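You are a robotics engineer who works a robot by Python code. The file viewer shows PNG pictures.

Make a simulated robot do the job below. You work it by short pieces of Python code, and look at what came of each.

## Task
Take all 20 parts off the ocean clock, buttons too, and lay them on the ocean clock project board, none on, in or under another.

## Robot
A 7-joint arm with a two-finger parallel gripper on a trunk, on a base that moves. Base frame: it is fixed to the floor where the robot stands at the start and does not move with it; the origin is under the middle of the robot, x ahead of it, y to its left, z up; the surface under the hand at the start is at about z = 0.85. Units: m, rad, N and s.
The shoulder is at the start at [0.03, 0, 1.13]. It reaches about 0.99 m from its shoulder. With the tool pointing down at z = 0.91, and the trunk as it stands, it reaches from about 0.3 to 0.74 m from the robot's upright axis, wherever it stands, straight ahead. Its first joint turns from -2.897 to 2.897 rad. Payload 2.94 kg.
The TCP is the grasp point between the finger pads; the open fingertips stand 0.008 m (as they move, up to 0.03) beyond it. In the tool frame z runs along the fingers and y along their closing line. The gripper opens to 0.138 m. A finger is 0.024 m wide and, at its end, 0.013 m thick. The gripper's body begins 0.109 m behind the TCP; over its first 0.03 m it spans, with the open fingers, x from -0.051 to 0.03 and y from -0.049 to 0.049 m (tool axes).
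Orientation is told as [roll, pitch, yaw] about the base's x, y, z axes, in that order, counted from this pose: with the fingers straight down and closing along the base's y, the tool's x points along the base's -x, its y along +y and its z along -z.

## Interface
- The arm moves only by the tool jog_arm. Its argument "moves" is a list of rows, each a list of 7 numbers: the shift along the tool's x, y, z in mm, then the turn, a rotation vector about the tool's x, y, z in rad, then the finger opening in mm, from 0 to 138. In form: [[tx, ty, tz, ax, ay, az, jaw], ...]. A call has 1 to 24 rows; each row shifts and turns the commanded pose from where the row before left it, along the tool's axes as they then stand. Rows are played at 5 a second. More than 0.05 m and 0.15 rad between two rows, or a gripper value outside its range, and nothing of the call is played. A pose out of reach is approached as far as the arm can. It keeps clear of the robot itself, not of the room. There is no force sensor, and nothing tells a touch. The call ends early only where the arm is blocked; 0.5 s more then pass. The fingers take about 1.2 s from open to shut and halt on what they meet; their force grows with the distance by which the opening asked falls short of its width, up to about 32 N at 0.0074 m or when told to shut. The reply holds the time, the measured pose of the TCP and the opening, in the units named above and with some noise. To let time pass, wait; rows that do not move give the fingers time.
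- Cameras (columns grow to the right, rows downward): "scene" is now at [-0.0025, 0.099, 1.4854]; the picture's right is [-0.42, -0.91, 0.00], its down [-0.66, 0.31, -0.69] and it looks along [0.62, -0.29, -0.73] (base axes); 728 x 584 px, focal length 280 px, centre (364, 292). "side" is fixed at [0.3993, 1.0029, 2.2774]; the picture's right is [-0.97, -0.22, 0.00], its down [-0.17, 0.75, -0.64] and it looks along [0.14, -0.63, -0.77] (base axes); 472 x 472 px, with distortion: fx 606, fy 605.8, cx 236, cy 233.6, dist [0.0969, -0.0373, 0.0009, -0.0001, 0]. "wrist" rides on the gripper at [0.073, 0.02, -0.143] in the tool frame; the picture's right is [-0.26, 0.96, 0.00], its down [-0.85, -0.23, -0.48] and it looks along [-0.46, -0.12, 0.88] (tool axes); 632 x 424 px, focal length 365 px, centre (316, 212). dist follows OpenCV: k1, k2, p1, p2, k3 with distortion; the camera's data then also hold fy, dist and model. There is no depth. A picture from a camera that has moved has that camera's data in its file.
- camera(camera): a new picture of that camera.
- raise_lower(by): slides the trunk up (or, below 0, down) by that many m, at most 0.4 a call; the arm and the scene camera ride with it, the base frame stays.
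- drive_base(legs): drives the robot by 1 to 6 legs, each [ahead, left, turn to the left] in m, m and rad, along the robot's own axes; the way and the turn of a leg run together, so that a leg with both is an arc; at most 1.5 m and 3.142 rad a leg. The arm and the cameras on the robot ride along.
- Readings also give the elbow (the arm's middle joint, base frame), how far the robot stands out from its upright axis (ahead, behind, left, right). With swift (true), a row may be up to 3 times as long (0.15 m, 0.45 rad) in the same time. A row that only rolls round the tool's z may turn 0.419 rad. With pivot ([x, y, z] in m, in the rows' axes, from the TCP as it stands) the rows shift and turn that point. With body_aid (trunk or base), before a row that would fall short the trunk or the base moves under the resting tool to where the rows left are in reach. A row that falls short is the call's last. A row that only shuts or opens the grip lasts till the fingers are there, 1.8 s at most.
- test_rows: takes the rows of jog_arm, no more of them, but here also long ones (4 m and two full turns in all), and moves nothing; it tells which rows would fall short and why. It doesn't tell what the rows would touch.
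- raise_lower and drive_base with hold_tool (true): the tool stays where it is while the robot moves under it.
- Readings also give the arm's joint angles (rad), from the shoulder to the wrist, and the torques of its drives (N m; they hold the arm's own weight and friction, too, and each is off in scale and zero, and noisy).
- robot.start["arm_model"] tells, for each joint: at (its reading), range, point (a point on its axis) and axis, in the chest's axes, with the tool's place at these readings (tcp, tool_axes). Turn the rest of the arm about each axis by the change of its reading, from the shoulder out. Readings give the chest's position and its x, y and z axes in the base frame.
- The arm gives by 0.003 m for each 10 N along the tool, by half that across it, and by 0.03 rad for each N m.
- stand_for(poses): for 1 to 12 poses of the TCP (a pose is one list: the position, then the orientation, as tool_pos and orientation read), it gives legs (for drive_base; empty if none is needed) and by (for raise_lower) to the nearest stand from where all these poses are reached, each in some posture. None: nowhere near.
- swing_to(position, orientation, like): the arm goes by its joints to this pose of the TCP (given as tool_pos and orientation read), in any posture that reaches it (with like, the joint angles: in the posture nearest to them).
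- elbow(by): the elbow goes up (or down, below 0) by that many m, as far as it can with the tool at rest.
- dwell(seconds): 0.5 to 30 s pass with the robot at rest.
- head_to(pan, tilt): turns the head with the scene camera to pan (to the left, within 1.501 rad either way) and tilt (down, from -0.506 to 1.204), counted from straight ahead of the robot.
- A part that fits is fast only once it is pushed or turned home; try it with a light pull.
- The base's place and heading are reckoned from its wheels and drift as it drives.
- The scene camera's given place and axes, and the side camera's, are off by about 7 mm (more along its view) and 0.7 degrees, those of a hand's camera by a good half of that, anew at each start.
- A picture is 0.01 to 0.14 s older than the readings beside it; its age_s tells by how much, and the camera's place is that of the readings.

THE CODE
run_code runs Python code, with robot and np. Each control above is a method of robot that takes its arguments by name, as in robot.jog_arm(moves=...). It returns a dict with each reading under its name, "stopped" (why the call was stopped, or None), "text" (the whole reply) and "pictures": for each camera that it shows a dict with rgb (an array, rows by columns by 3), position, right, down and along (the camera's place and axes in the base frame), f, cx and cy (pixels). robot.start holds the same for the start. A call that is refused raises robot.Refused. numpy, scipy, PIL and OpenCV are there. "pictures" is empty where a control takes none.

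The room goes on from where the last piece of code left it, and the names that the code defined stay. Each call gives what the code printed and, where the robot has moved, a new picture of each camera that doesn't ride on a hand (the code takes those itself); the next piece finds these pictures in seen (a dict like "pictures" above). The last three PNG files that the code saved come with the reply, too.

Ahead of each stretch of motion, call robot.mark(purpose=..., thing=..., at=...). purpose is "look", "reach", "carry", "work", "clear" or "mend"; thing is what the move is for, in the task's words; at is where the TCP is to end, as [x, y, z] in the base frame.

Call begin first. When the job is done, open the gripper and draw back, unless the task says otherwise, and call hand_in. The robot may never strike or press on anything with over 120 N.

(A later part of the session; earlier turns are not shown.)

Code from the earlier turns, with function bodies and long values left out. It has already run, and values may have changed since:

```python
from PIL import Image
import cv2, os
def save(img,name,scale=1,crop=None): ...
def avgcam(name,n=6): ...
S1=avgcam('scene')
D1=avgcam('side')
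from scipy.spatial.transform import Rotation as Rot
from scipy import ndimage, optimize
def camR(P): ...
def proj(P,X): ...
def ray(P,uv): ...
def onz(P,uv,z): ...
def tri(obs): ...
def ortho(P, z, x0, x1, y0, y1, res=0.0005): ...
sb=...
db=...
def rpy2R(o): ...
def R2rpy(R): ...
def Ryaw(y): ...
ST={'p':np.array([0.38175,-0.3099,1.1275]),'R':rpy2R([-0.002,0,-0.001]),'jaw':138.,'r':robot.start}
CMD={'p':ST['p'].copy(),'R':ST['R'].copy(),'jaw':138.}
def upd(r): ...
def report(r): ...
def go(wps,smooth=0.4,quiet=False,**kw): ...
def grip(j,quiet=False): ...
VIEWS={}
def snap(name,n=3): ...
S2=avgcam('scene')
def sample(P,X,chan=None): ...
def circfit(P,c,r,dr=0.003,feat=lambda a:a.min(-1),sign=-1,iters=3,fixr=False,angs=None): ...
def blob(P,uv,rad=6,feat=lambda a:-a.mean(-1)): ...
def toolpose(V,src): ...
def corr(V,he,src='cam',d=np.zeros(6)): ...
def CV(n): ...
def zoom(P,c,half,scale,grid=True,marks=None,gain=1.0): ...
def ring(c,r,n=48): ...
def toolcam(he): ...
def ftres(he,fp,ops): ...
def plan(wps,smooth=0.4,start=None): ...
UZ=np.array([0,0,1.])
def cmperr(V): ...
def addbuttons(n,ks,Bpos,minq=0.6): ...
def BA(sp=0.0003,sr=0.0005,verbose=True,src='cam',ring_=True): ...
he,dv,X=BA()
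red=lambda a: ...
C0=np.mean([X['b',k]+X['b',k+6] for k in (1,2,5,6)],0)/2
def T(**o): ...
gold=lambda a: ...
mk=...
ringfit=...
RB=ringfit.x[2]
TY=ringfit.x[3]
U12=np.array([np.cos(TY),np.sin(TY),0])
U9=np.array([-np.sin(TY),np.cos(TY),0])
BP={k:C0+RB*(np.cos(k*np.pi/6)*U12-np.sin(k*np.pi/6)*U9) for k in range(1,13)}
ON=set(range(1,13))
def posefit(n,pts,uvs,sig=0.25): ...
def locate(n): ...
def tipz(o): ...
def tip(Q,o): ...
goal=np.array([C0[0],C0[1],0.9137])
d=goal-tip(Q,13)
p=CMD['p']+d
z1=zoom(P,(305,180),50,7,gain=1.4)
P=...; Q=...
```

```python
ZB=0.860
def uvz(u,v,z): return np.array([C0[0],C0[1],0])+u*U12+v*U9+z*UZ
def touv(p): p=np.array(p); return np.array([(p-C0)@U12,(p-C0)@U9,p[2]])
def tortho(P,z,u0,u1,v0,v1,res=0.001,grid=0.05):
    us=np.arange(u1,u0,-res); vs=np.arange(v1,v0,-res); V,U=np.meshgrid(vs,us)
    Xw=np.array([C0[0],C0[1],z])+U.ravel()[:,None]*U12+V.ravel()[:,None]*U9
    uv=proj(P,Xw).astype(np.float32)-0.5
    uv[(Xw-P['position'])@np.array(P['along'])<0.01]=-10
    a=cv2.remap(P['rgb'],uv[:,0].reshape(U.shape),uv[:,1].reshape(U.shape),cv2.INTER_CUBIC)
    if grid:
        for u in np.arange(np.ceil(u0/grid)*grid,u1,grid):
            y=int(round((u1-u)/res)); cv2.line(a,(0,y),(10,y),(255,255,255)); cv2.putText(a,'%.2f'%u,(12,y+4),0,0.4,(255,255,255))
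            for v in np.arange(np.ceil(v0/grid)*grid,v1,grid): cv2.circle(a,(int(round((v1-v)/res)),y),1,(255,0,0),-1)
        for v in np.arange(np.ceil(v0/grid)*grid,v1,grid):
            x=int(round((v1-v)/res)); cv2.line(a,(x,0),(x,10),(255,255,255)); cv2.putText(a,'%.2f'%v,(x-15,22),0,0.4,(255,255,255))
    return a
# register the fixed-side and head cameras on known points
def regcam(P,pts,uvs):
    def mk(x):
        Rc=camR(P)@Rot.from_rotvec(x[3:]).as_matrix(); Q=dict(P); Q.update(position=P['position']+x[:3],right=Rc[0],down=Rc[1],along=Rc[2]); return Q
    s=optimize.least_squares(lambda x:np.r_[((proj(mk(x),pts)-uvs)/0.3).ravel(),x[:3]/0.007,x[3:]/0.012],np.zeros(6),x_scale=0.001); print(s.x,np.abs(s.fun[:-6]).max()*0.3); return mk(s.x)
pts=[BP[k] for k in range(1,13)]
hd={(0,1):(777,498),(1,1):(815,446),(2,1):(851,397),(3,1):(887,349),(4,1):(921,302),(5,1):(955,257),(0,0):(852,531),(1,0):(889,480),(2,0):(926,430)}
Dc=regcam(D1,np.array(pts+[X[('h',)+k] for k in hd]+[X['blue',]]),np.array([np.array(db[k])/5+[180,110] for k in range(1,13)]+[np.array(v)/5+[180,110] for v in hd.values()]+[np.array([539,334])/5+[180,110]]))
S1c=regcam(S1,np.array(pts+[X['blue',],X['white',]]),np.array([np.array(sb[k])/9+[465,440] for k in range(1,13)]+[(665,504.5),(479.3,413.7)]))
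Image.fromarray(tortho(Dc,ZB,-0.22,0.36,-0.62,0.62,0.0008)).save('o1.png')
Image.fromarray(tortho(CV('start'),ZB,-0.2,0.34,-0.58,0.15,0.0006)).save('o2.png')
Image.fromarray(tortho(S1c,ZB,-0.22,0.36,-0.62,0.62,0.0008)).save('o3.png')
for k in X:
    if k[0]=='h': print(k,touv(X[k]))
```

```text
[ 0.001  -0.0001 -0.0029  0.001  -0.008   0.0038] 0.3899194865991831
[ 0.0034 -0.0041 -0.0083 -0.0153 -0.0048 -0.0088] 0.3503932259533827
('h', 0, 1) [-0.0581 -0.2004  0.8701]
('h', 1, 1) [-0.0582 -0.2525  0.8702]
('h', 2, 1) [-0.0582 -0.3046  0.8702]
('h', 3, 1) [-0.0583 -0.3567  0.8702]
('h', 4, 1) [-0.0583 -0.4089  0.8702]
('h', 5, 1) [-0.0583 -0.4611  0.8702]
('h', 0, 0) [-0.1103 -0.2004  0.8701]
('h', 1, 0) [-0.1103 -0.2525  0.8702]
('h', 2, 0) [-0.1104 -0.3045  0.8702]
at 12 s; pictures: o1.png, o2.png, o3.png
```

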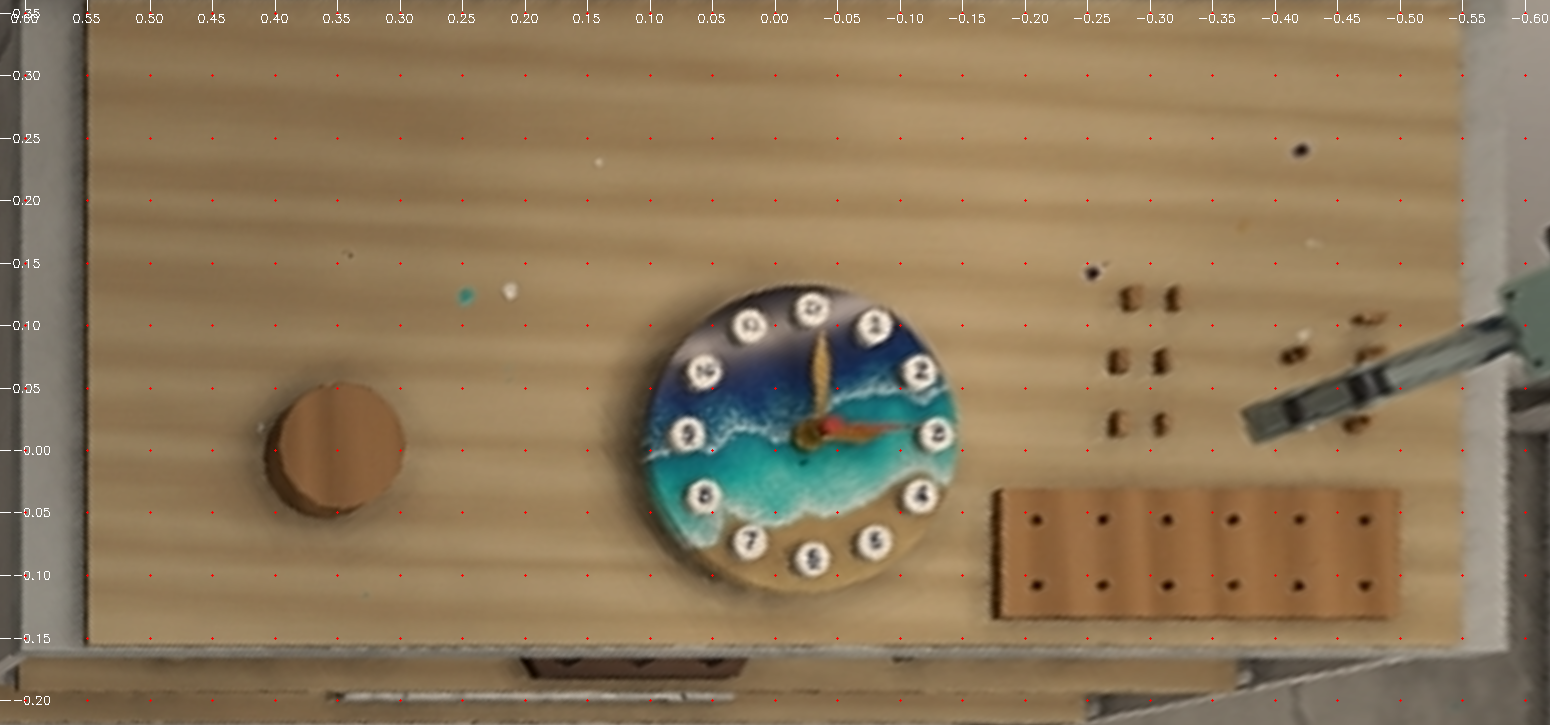

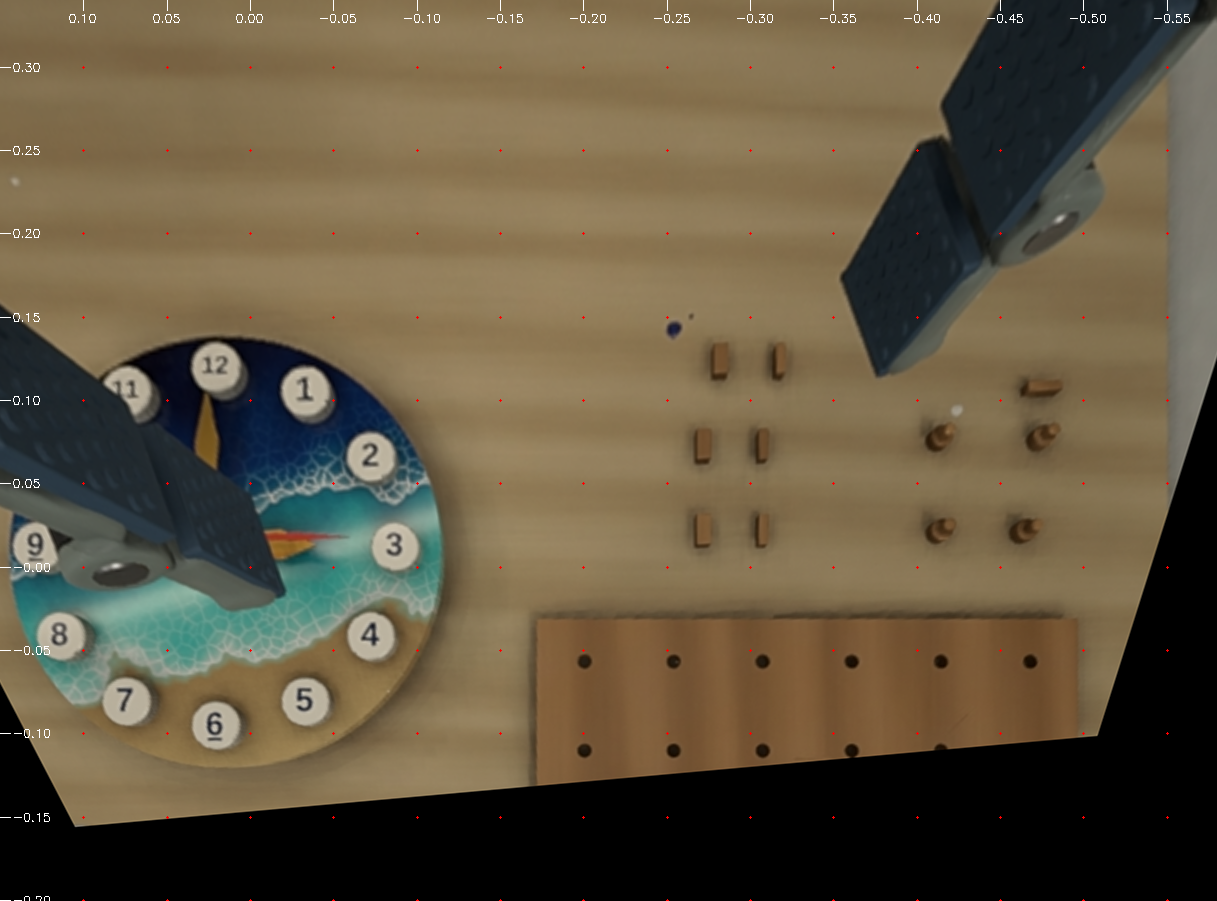

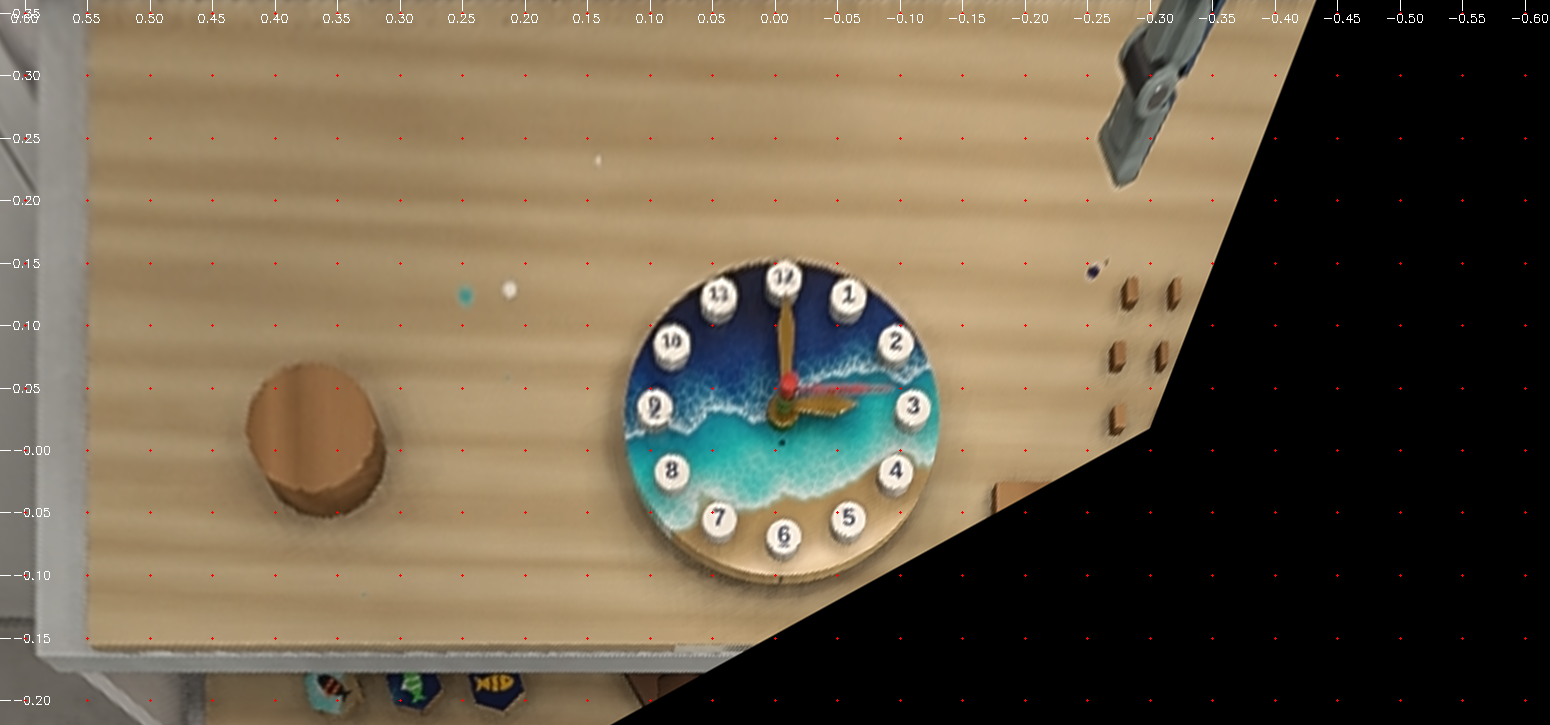

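```python
OFF=np.array([-0.0007,0.0032,-0.0004])
def tcp(tipxyz,o): return np.array(tipxyz)+[0,0,tipz(o)]-OFF
g=uvz(0.12,-0.215,ZB+0.002); p=tcp(g,13)
robot.mark(purpose='carry',thing='second hand',at=(p+OFF).tolist())
go([dict(p=p+[0,0,0.06],yaw=TY),dict(p=p+[0,0,0.012],v=0.12),dict(p=p,v=0.03)])
P=snap('g'); cmperr(P); save(P['rgb'],'w.png',2)
Image.fromarray(zoom(P,(305,200),70,8,gain=1.4)).save('z1.png')
```

```text
t 15.8 pos [0.5306, -0.3868, 0.8926] ori [0.005, -0.001, -0.353] open 0.0134 | err mm [0.9 2.4 1.6] [ 0.004 -0.003 -0.002] | stopped None
   q [0.668, 0.951, 0.016, 1.15, -0.012, 1.042, -0.3] tau [1.28, -22.99, 1.25, -6.85, 0.12, -0.06, 0.13] chest [0.0002, -0.0003, 1.1294]
cam-pose [ 0.5301 -0.3858  0.8911] [ 0.0041 -0.0002 -0.3515] minus cmd [0.3 3.5 0.1] [ 0.0038 -0.0016 -0.0004] minus read [-0.5  1.  -1.5]
crop origin 235 130 scale 8
at 16 s; pictures: scene, side, w.png, z1.png
```

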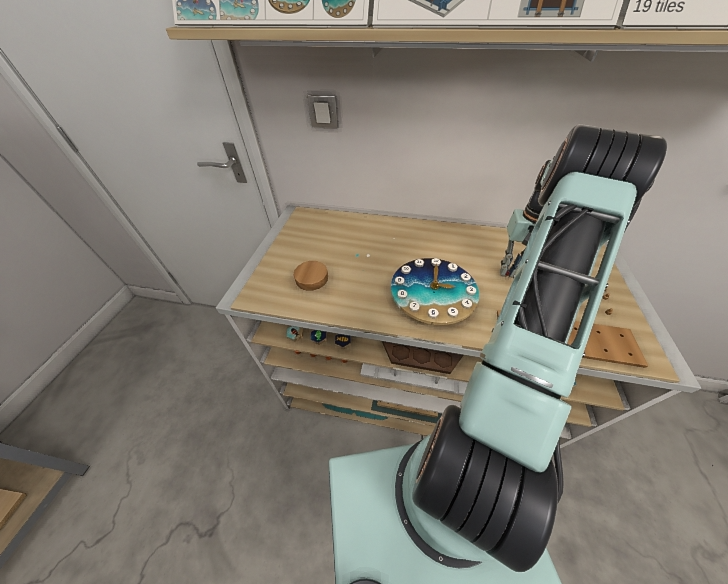

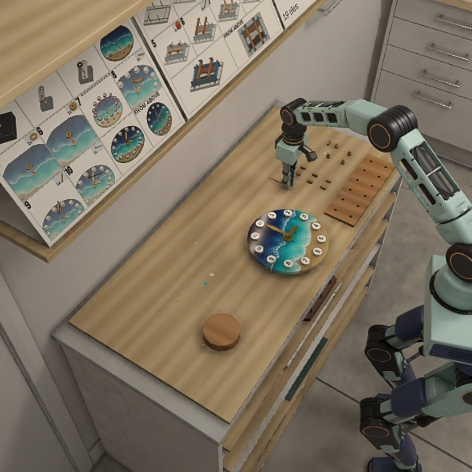

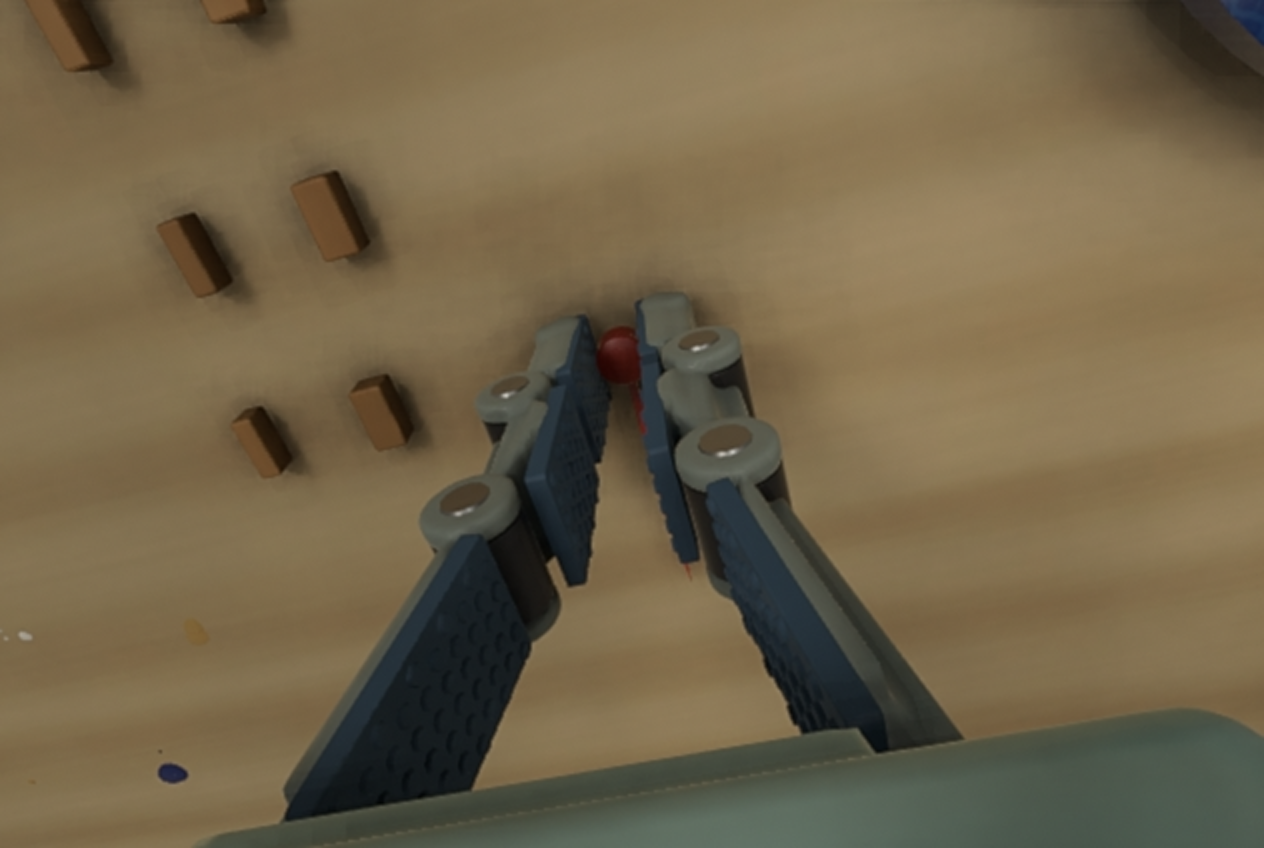

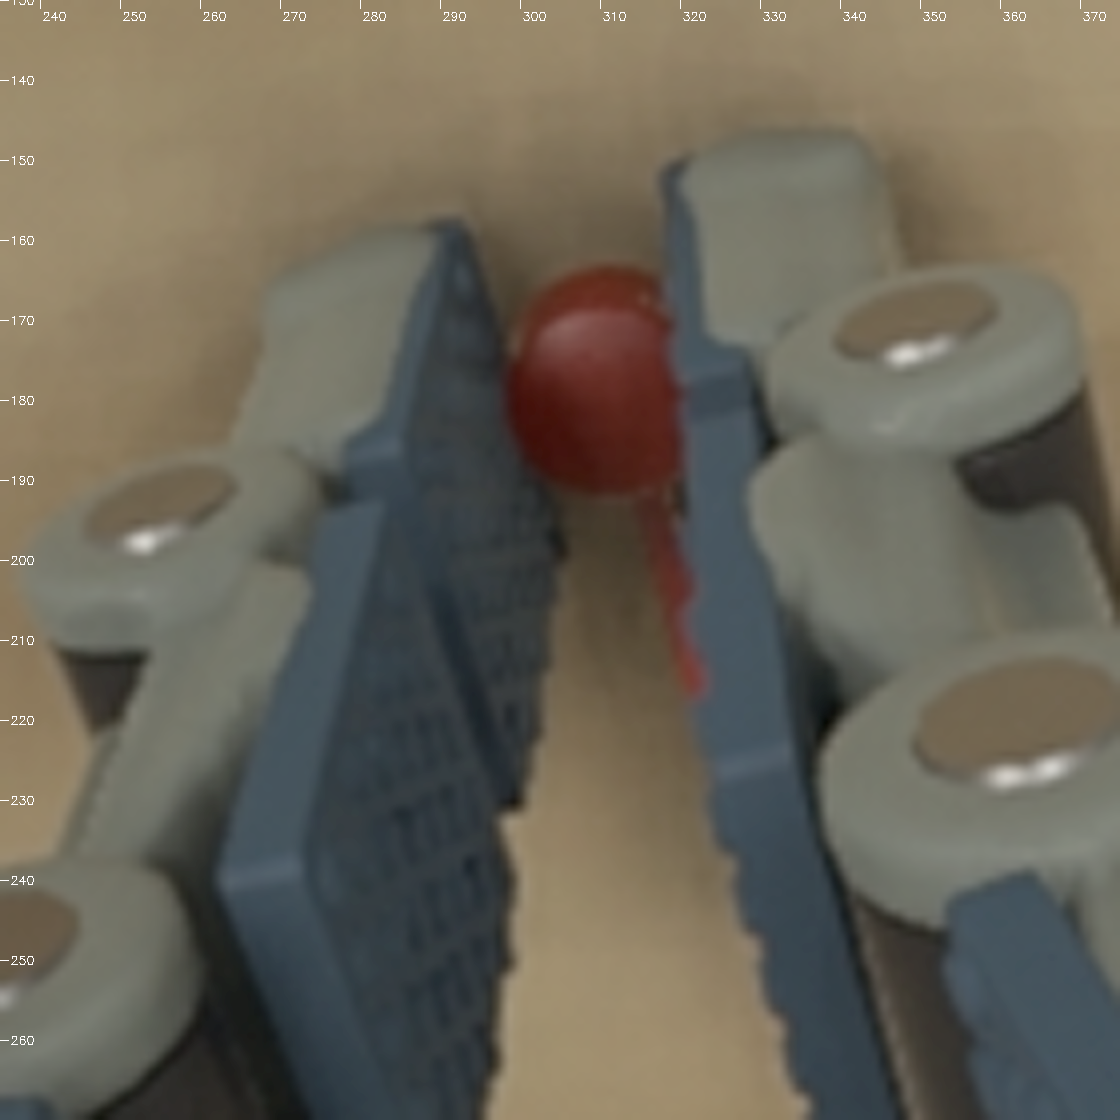

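```python
robot.mark(purpose='clear',thing='second hand',at=(CMD['p']+OFF+[0,0,0.05]).tolist())
grip(24,quiet=True)
P=snap('g2'); z1=zoom(P,(310,215),90,5,gain=1.4)
goal=np.array([C0[0],C0[1],0.9075]); p=tcp(goal,13)
robot.mark(purpose='reach',thing='minute hand',at=(p+OFF).tolist())
go([dict(p=CMD['p']+[0,0,0.065],v=0.15),dict(p=p+[0,0,0.035]),dict(p=p+[0,0,0.018],v=0.1)])
P=snap('h'); cmperr(P); Q=locate('h'); save(P['rgb'],'w.png',2)
Image.fromarray(np.hstack([z1,zoom(P,(312,165),30,15,gain=1.4)])).save('z1.png')
```

```text
crop origin 220 125 scale 5
t 19.3 pos [0.4895, -0.1434, 0.9563] ori [0.003, -0.001, -0.353] open 0.024 | err mm [-1.5  2.7  1.8] [ 0.002 -0.002 -0.002] | stopped None
   q [0.361, 0.48, 0.072, 1.815, -0.042, 0.848, 0.084] tau [1.75, -16.79, 1.71, -6.19, 0.21, -0.08, 0.05] chest [0.0002, -0.0003, 1.1292]
cam-pose [ 0.4897 -0.143   0.9558] [ 0.0028  0.0004 -0.3533] minus cmd [-1.3  3.   1.3] [ 0.0028 -0.0006 -0.0021] minus read [ 0.2  0.4 -0.5]
h N 8 med px 0.09 d [-0.4  0.6 -0.4 -0.2 -0.3  1.3] P [ 0.4893 -0.1424  0.9555] rpy [ 0.0027  0.0001 -0.3519] -cmd [-1.7  3.7  1. ] -read [-0.2  1.  -0.8]
crop origin 282 135 scale 15
at 19 s; pictures: scene, side, w.png, z1.png
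```

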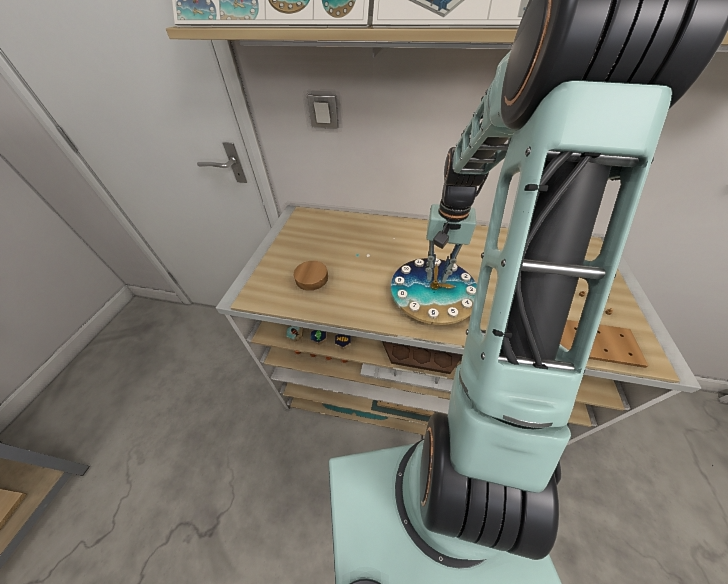

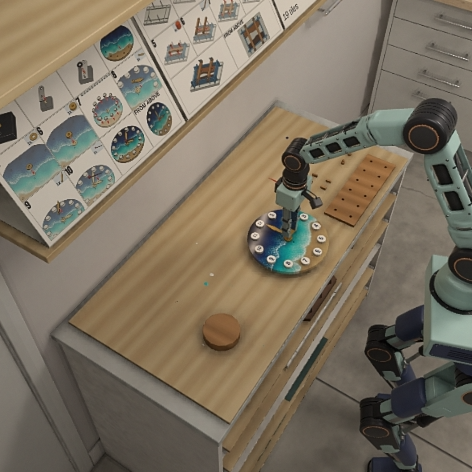

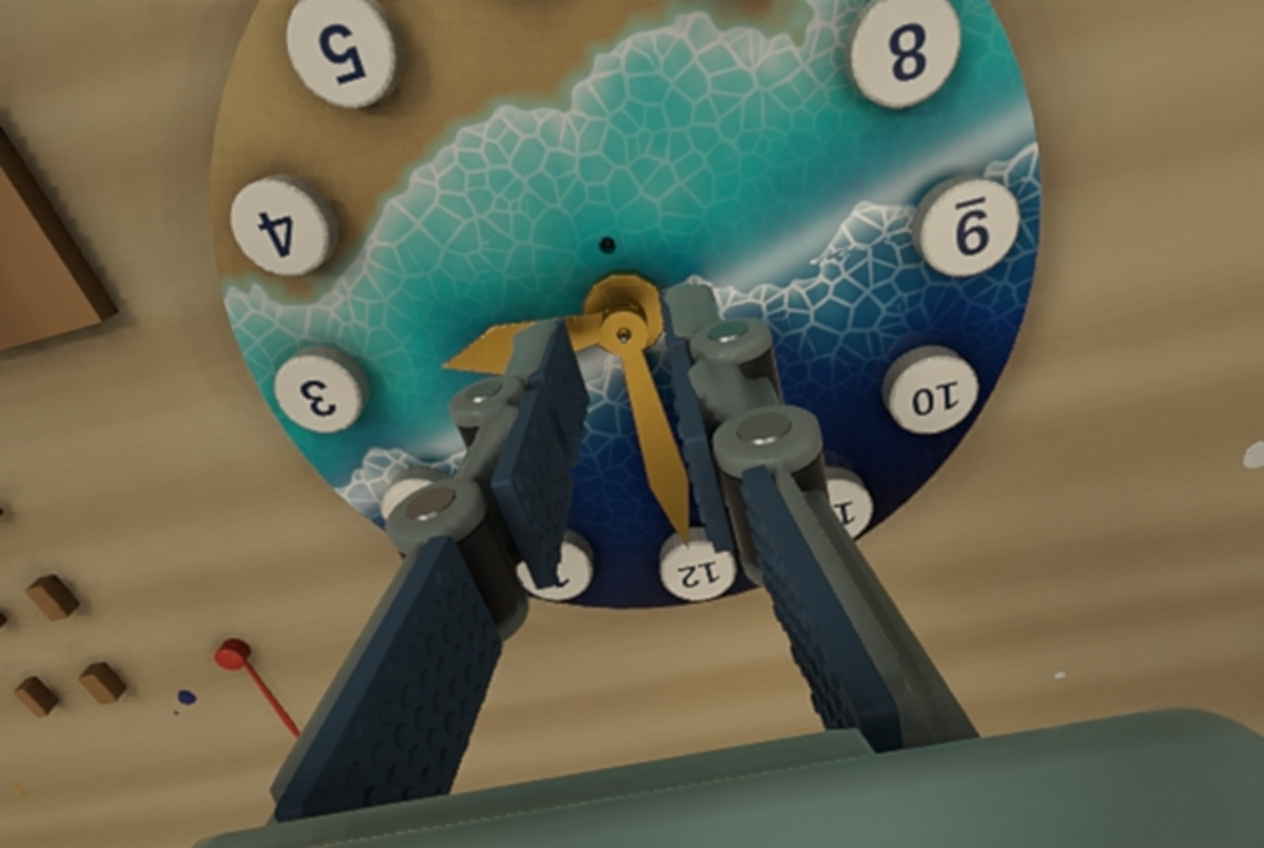

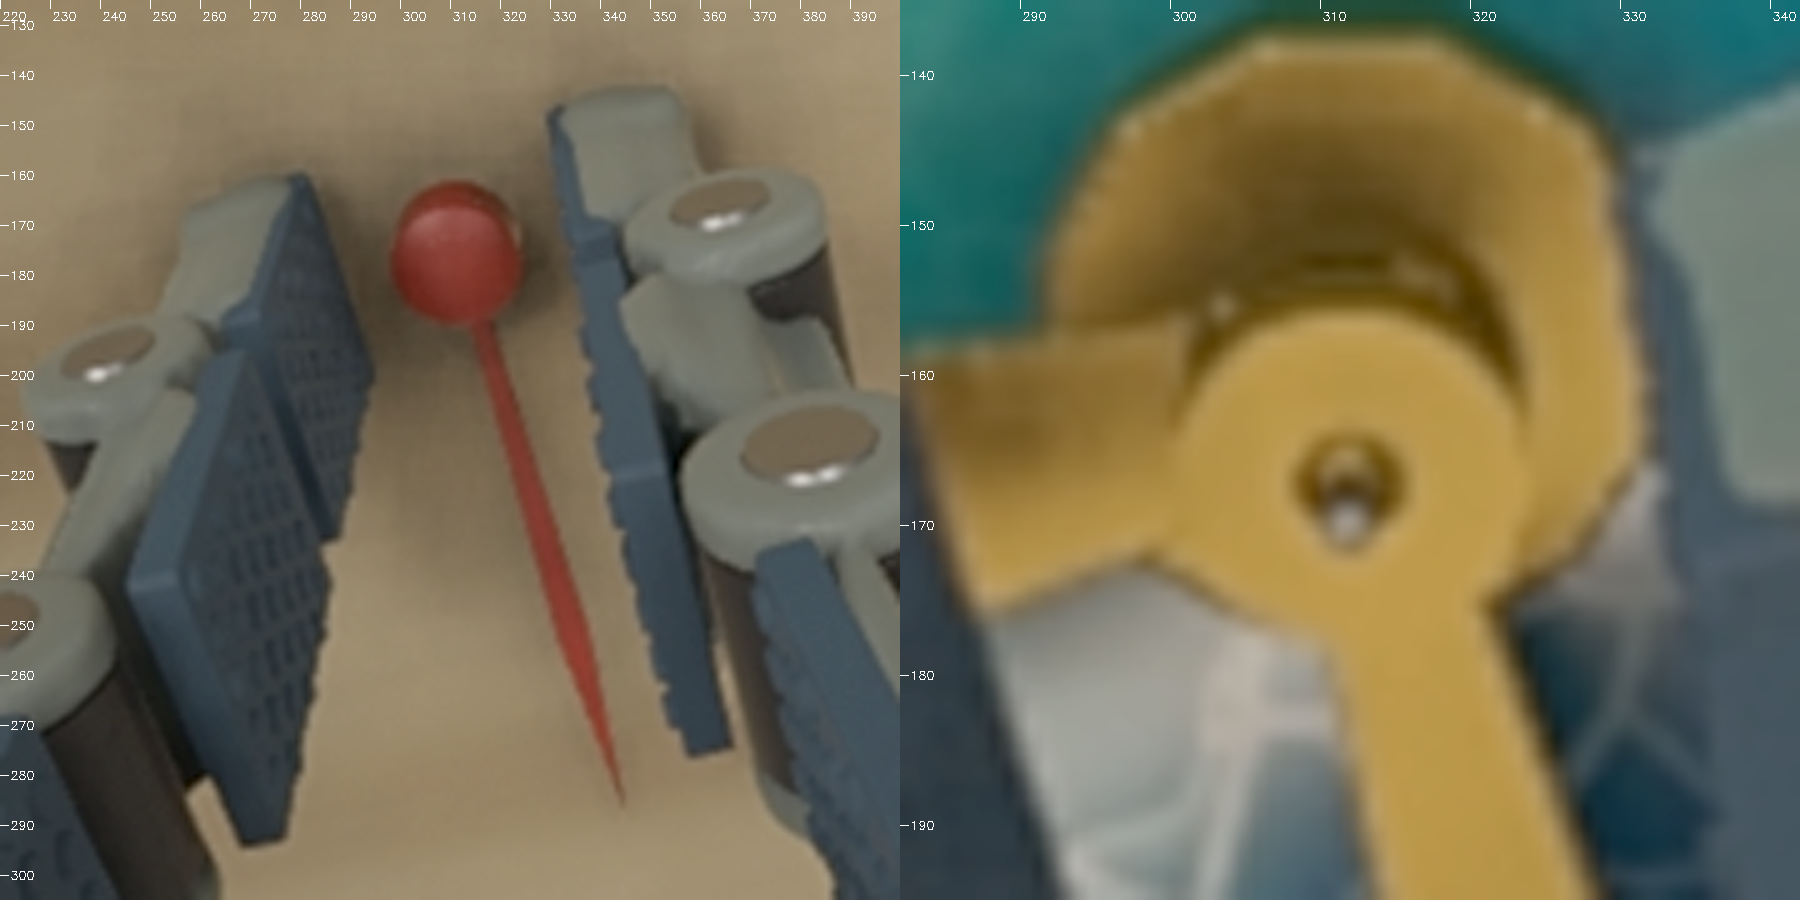

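```python
def axisz(Q,uv,r=0):
    # height on the spindle axis (offset r towards the camera) seen at pixel uv
    dirc=np.r_[(Q['position']-C0)[:2],0]; dirc/=np.linalg.norm(dirc)
    s=optimize.least_squares(lambda z:proj(Q,np.array([C0[0],C0[1],z[0]])+r*dirc)[0]-uv,[0.9],x_scale=0.001); return round(float(s.x[0]),4),s.fun.round(1)
Q=CV('h')
print('hole',axisz(Q,(311.9,167.2)),'pin',axisz(Q,(311.8,169.8)),'rim',axisz(Q,(312,155.3),0.0069),'hour rim',axisz(Q,(312,152.8),0.0069))
print('f hole',axisz(CV('f'),(311.2,159.2)))
print('min tip',T(b=(423,137.5),c=(453.5,121),start=(473.5,225),d=(467.5,133),f=(452,121.5),h=(343.8,274)))
Image.fromarray(np.hstack([zoom(Q,(245,172),30,12,gain=1.3),zoom(Q,(335,250),30,12,gain=1.3)])).save('z1.png')
Image.fromarray(np.hstack([zoom(CV(n),c,16,16,gain=1.8) for n,c in [('d',(311,166)),('f',(311,153)),('h',(312,160))]])).save('z2.png')
```

```text
hole (0.9128, array([0.1, 0. ])) pin (0.9166, array([0.1, 0. ])) rim (0.9131, array([0.5, 0. ])) hour rim (0.9091, array([0.6, 0. ]))
f hole (0.9126, array([-0.2, -0. ]))
min tip (array([ 0.5647, -0.1699,  0.9094]), 'along12 0.0791 along9 0.0002', [array([-1. ,  0.2]), array([-0.3,  0.2]), array([-0.4,  0.3]), array([-0.5, -0.6]), array([-0.2, -0.3]), array([0.7, 1. ])])
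crop origin 215 142 scale 12
crop origin 305 220 scale 12
crop origin 295 150 scale 16
crop origin 295 137 scale 16
crop origin 296 144 scale 16
at 19 s; pictures: z1.png, z2.png
```

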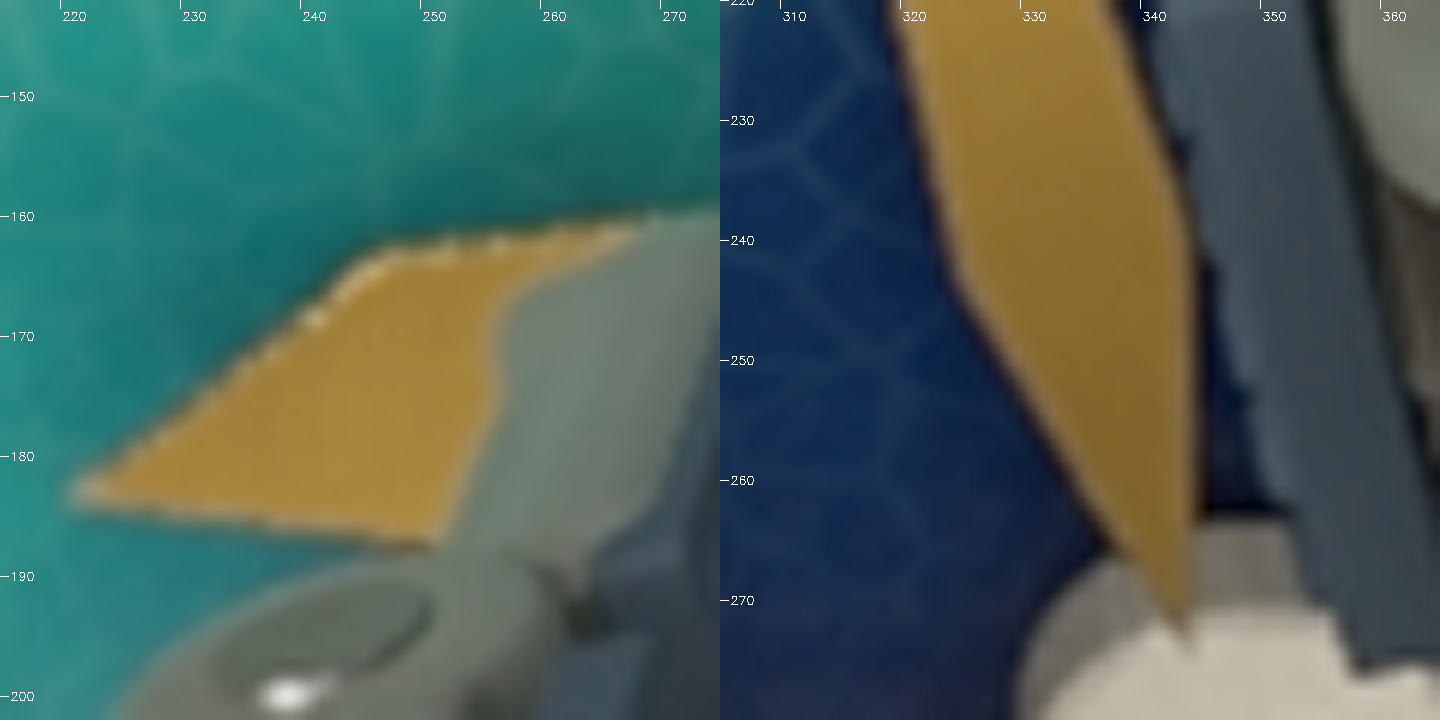

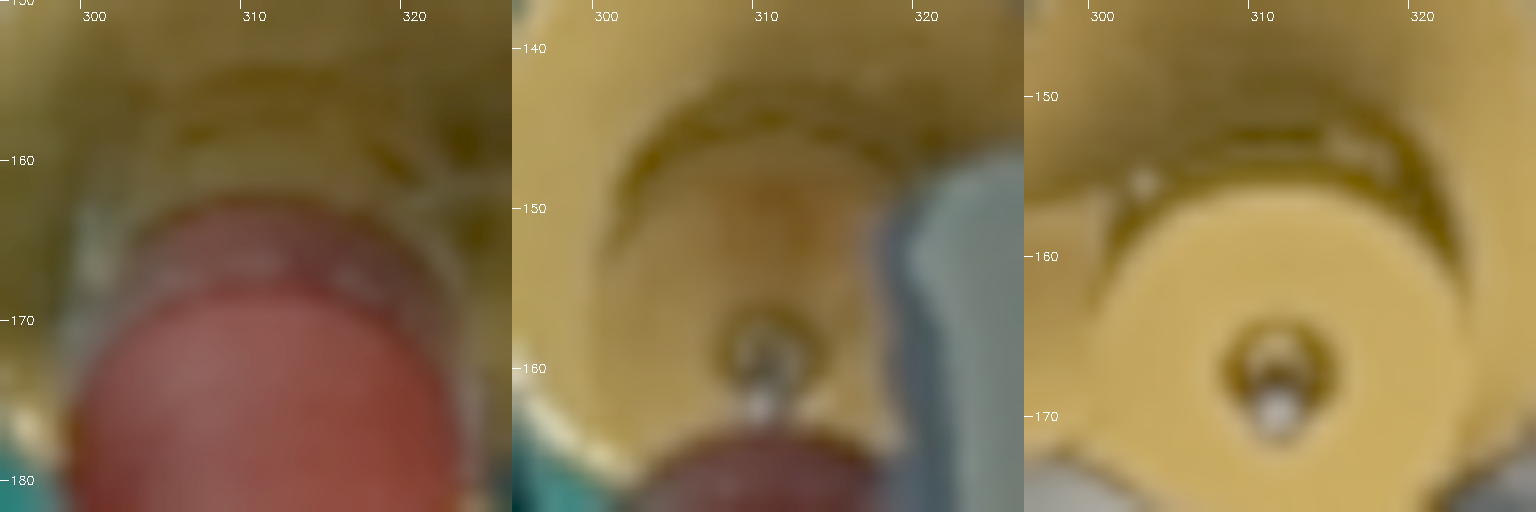

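```python
goal=np.array([C0[0],C0[1],0.9087])
d=goal-tip(Q,13); print(d)
go([dict(p=CMD['p']+d,v=0.04)])
P=snap('i'); Q=locate('i'); e=(tip(Q,13)-goal)*1000; print('tip-goal',e)
z1=zoom(P,(305,180),50,7,gain=1.4)
if abs(e[2])<0.9 and np.abs(e[:2]).max()<1.5:
    robot.mark(purpose='work',thing='minute hand',at=(CMD['p']+OFF+[0,0,0.02]).tolist())
    grip(0)
    if 0.009<ST['r']['opening']<0.016:
        go([dict(p=CMD['p']+[0,0,0.02],v=0.025)])
        P=snap('j'); Q=locate('j')
save(P['rgb'],'w.png',2)
Image.fromarray(np.hstack([z1,zoom(P,(305,180),50,7,gain=1.4)])).save('z1.png')
```

```text
[ 0.001  -0.0006 -0.0182]
t 20.5 pos [0.4918, -0.1436, 0.9366] ori [0.003, -0.001, -0.353] open 0.024 | err mm [-0.2  3.   0.3] [ 0.002 -0.002 -0.002] | stopped None
   q [0.358, 0.517, 0.07, 1.817, -0.044, 0.808, 0.086] tau [1.08, -16.57, 1.49, -5.84, 0.11, -0.07, 0.12] chest [0.0002, -0.0003, 1.1292]
i N 7 med px 0.05 d [ 0.5  0.4 -0.  -0.1 -0.2  2.5] P [ 0.4919 -0.1429  0.9363] rpy [ 0.0034  0.0001 -0.352 ] -cmd [-0.1  3.8 -0.1] -read [ 0.1  0.7 -0.3]
tip-goal [ 1.5756  0.0949 -1.0078]
crop origin 255 130 scale 7
crop origin 255 130 scale 7
at 21 s; pictures: scene, side, w.png, z1.png
```

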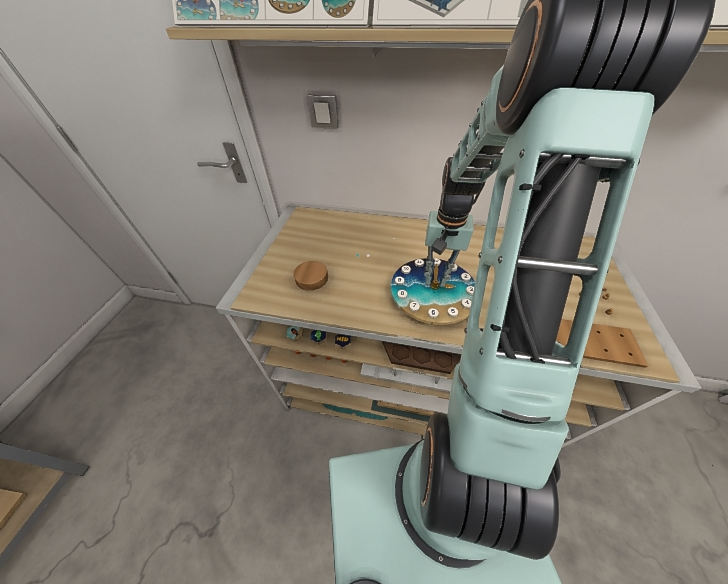

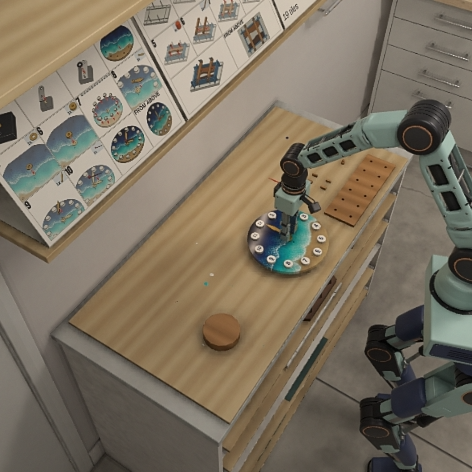

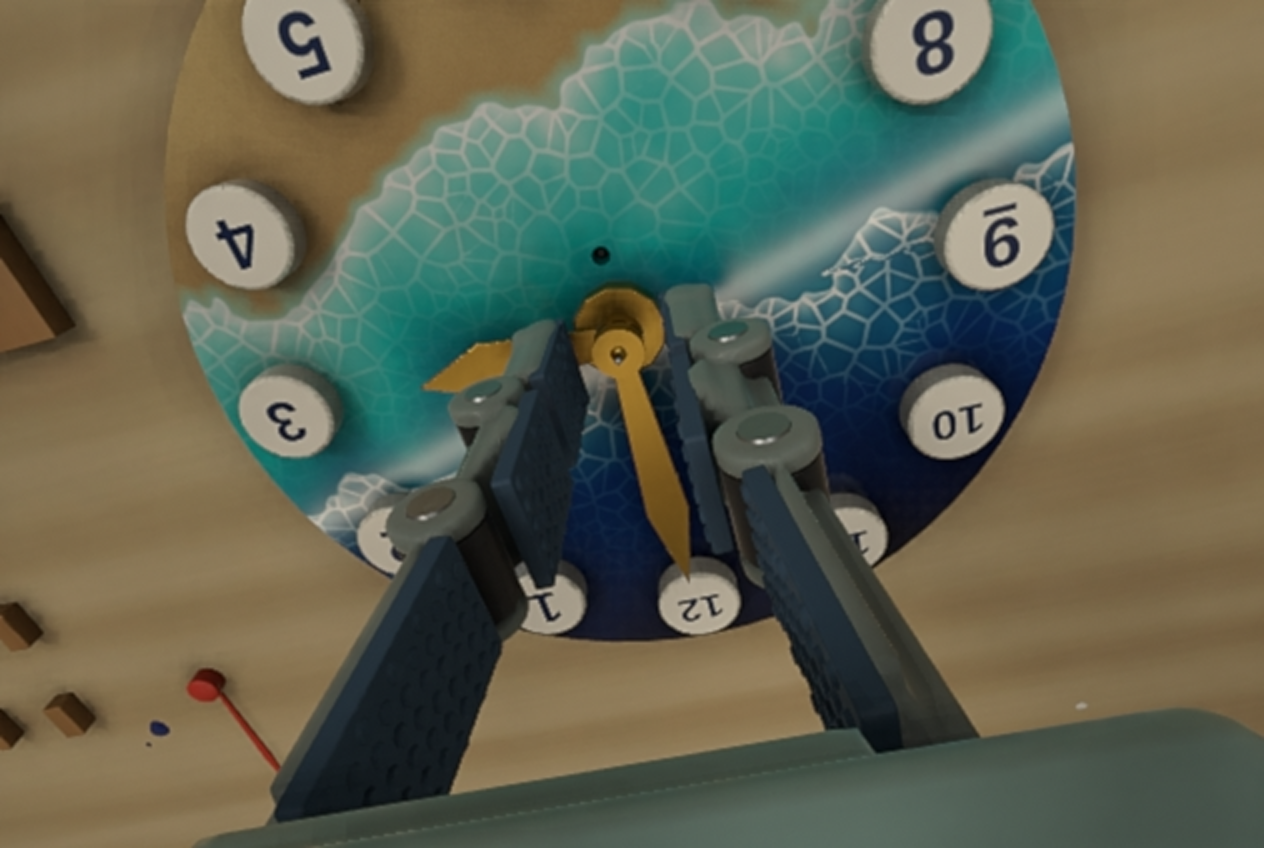

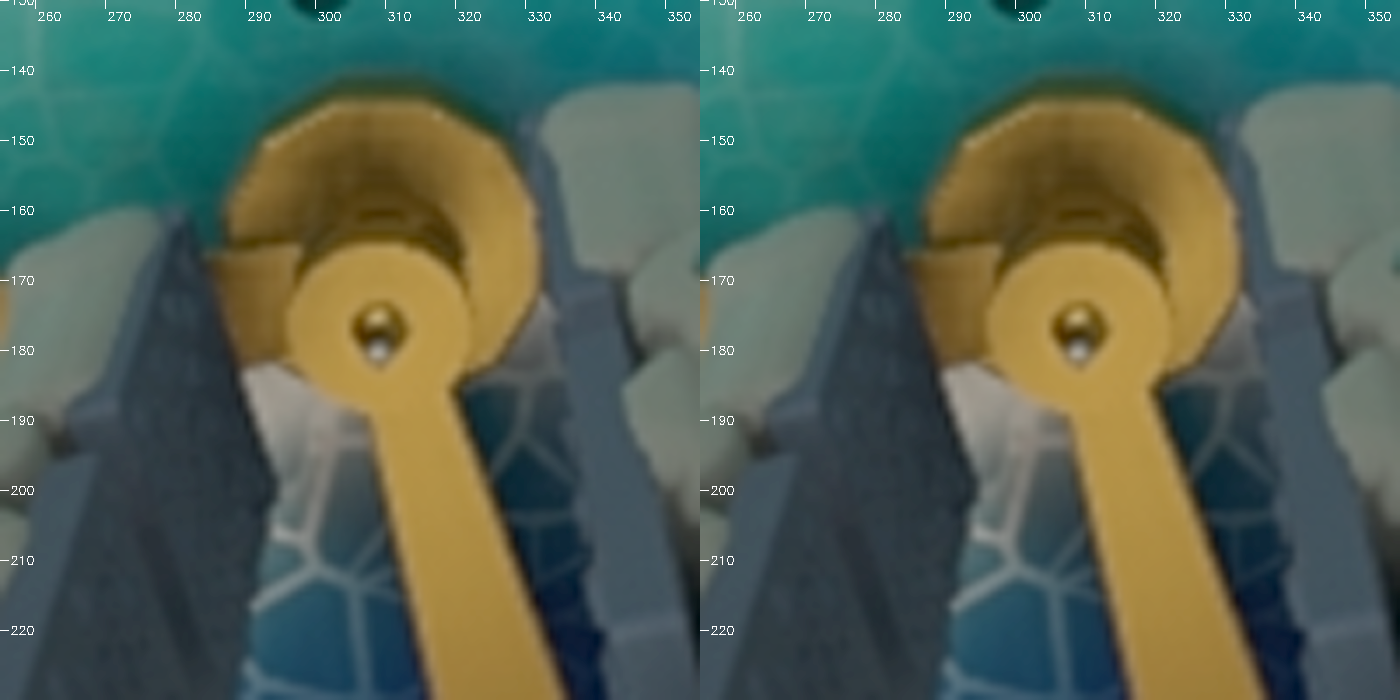

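```python
def rows_to(p,jaw):
    row=[*(CMD['R'].T@(np.array(p)-CMD['p'])*1000).round(4).tolist(),0,0,0,jaw]; CMD['p']=np.array(p); CMD['jaw']=jaw; return row
robot.mark(purpose='work',thing='minute hand',at=(CMD['p']+OFF+[0,0,0.02]).tolist())
r=robot.jog_arm(moves=[rows_to(CMD['p']+[-0.0005,0,0.0006],24),rows_to(CMD['p'],0)]); upd(r); report(r)
P=snap('i2'); Q=locate('i2'); print('tip-goal',(tip(Q,13)-goal)*1000)
z1=zoom(P,(305,180),50,7,gain=1.4)
if 0.009<ST['r']['opening']<0.016:
    go([dict(p=CMD['p']+[0,0,0.02],v=0.025)])
    P=snap('j'); Q=locate('j')
save(P['rgb'],'w.png',2)
Image.fromarray(np.hstack([z1,zoom(P,(305,180),50,7,gain=1.4)])).save('z1.png')
```

```text
t 21.4 pos [0.4907, -0.1446, 0.937] ori [0.003, -0.002, -0.353] open 0.0133 | err mm [-0.8  2.   0.1] [ 0.002 -0.003 -0.002] | stopped None
   q [0.36, 0.513, 0.07, 1.822, -0.044, 0.808, 0.086] tau [1.37, -16.07, 1.66, -6.08, 0.22, 0.01, 0.1] chest [0.0002, -0.0003, 1.1292]
i2 N 8 med px 0.09 d [-1.3 -0.1  0.5 -0.1 -0.4  1.5] P [ 0.4906 -0.1431  0.9374] rpy [ 0.0026 -0.0007 -0.3524] -cmd [-0.9  3.6  0.4] -read [-0.1  1.5  0.4]
tip-goal [ 0.2854 -0.1427  0.0657]
crop origin 255 130 scale 7
t 23.0 pos [0.4917, -0.1458, 0.9574] ori [0.003, -0.001, -0.353] open 0.0133 | err mm [0.2 0.8 0.5] [ 0.002 -0.002 -0.002] | stopped None
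   q [0.361, 0.483, 0.07, 1.803, -0.04, 0.857, 0.08] tau [1.44, -16.16, 1.63, -6.51, 0.14, 0.07, 0.08] chest [0.0002, -0.0003, 1.1292]
j N 7 med px 0.07 d [-1.4  0.4 -1.1  0.1 -0.3  0.5] P [ 0.4909 -0.1444  0.957 ] rpy [ 0.002   0.0008 -0.352 ] -cmd [-0.5  2.2  0. ] -read [-0.8  1.4 -0.4]
crop origin 255 130 scale 7
at 23 s; pictures: scene, side, w.png, z1.png
```

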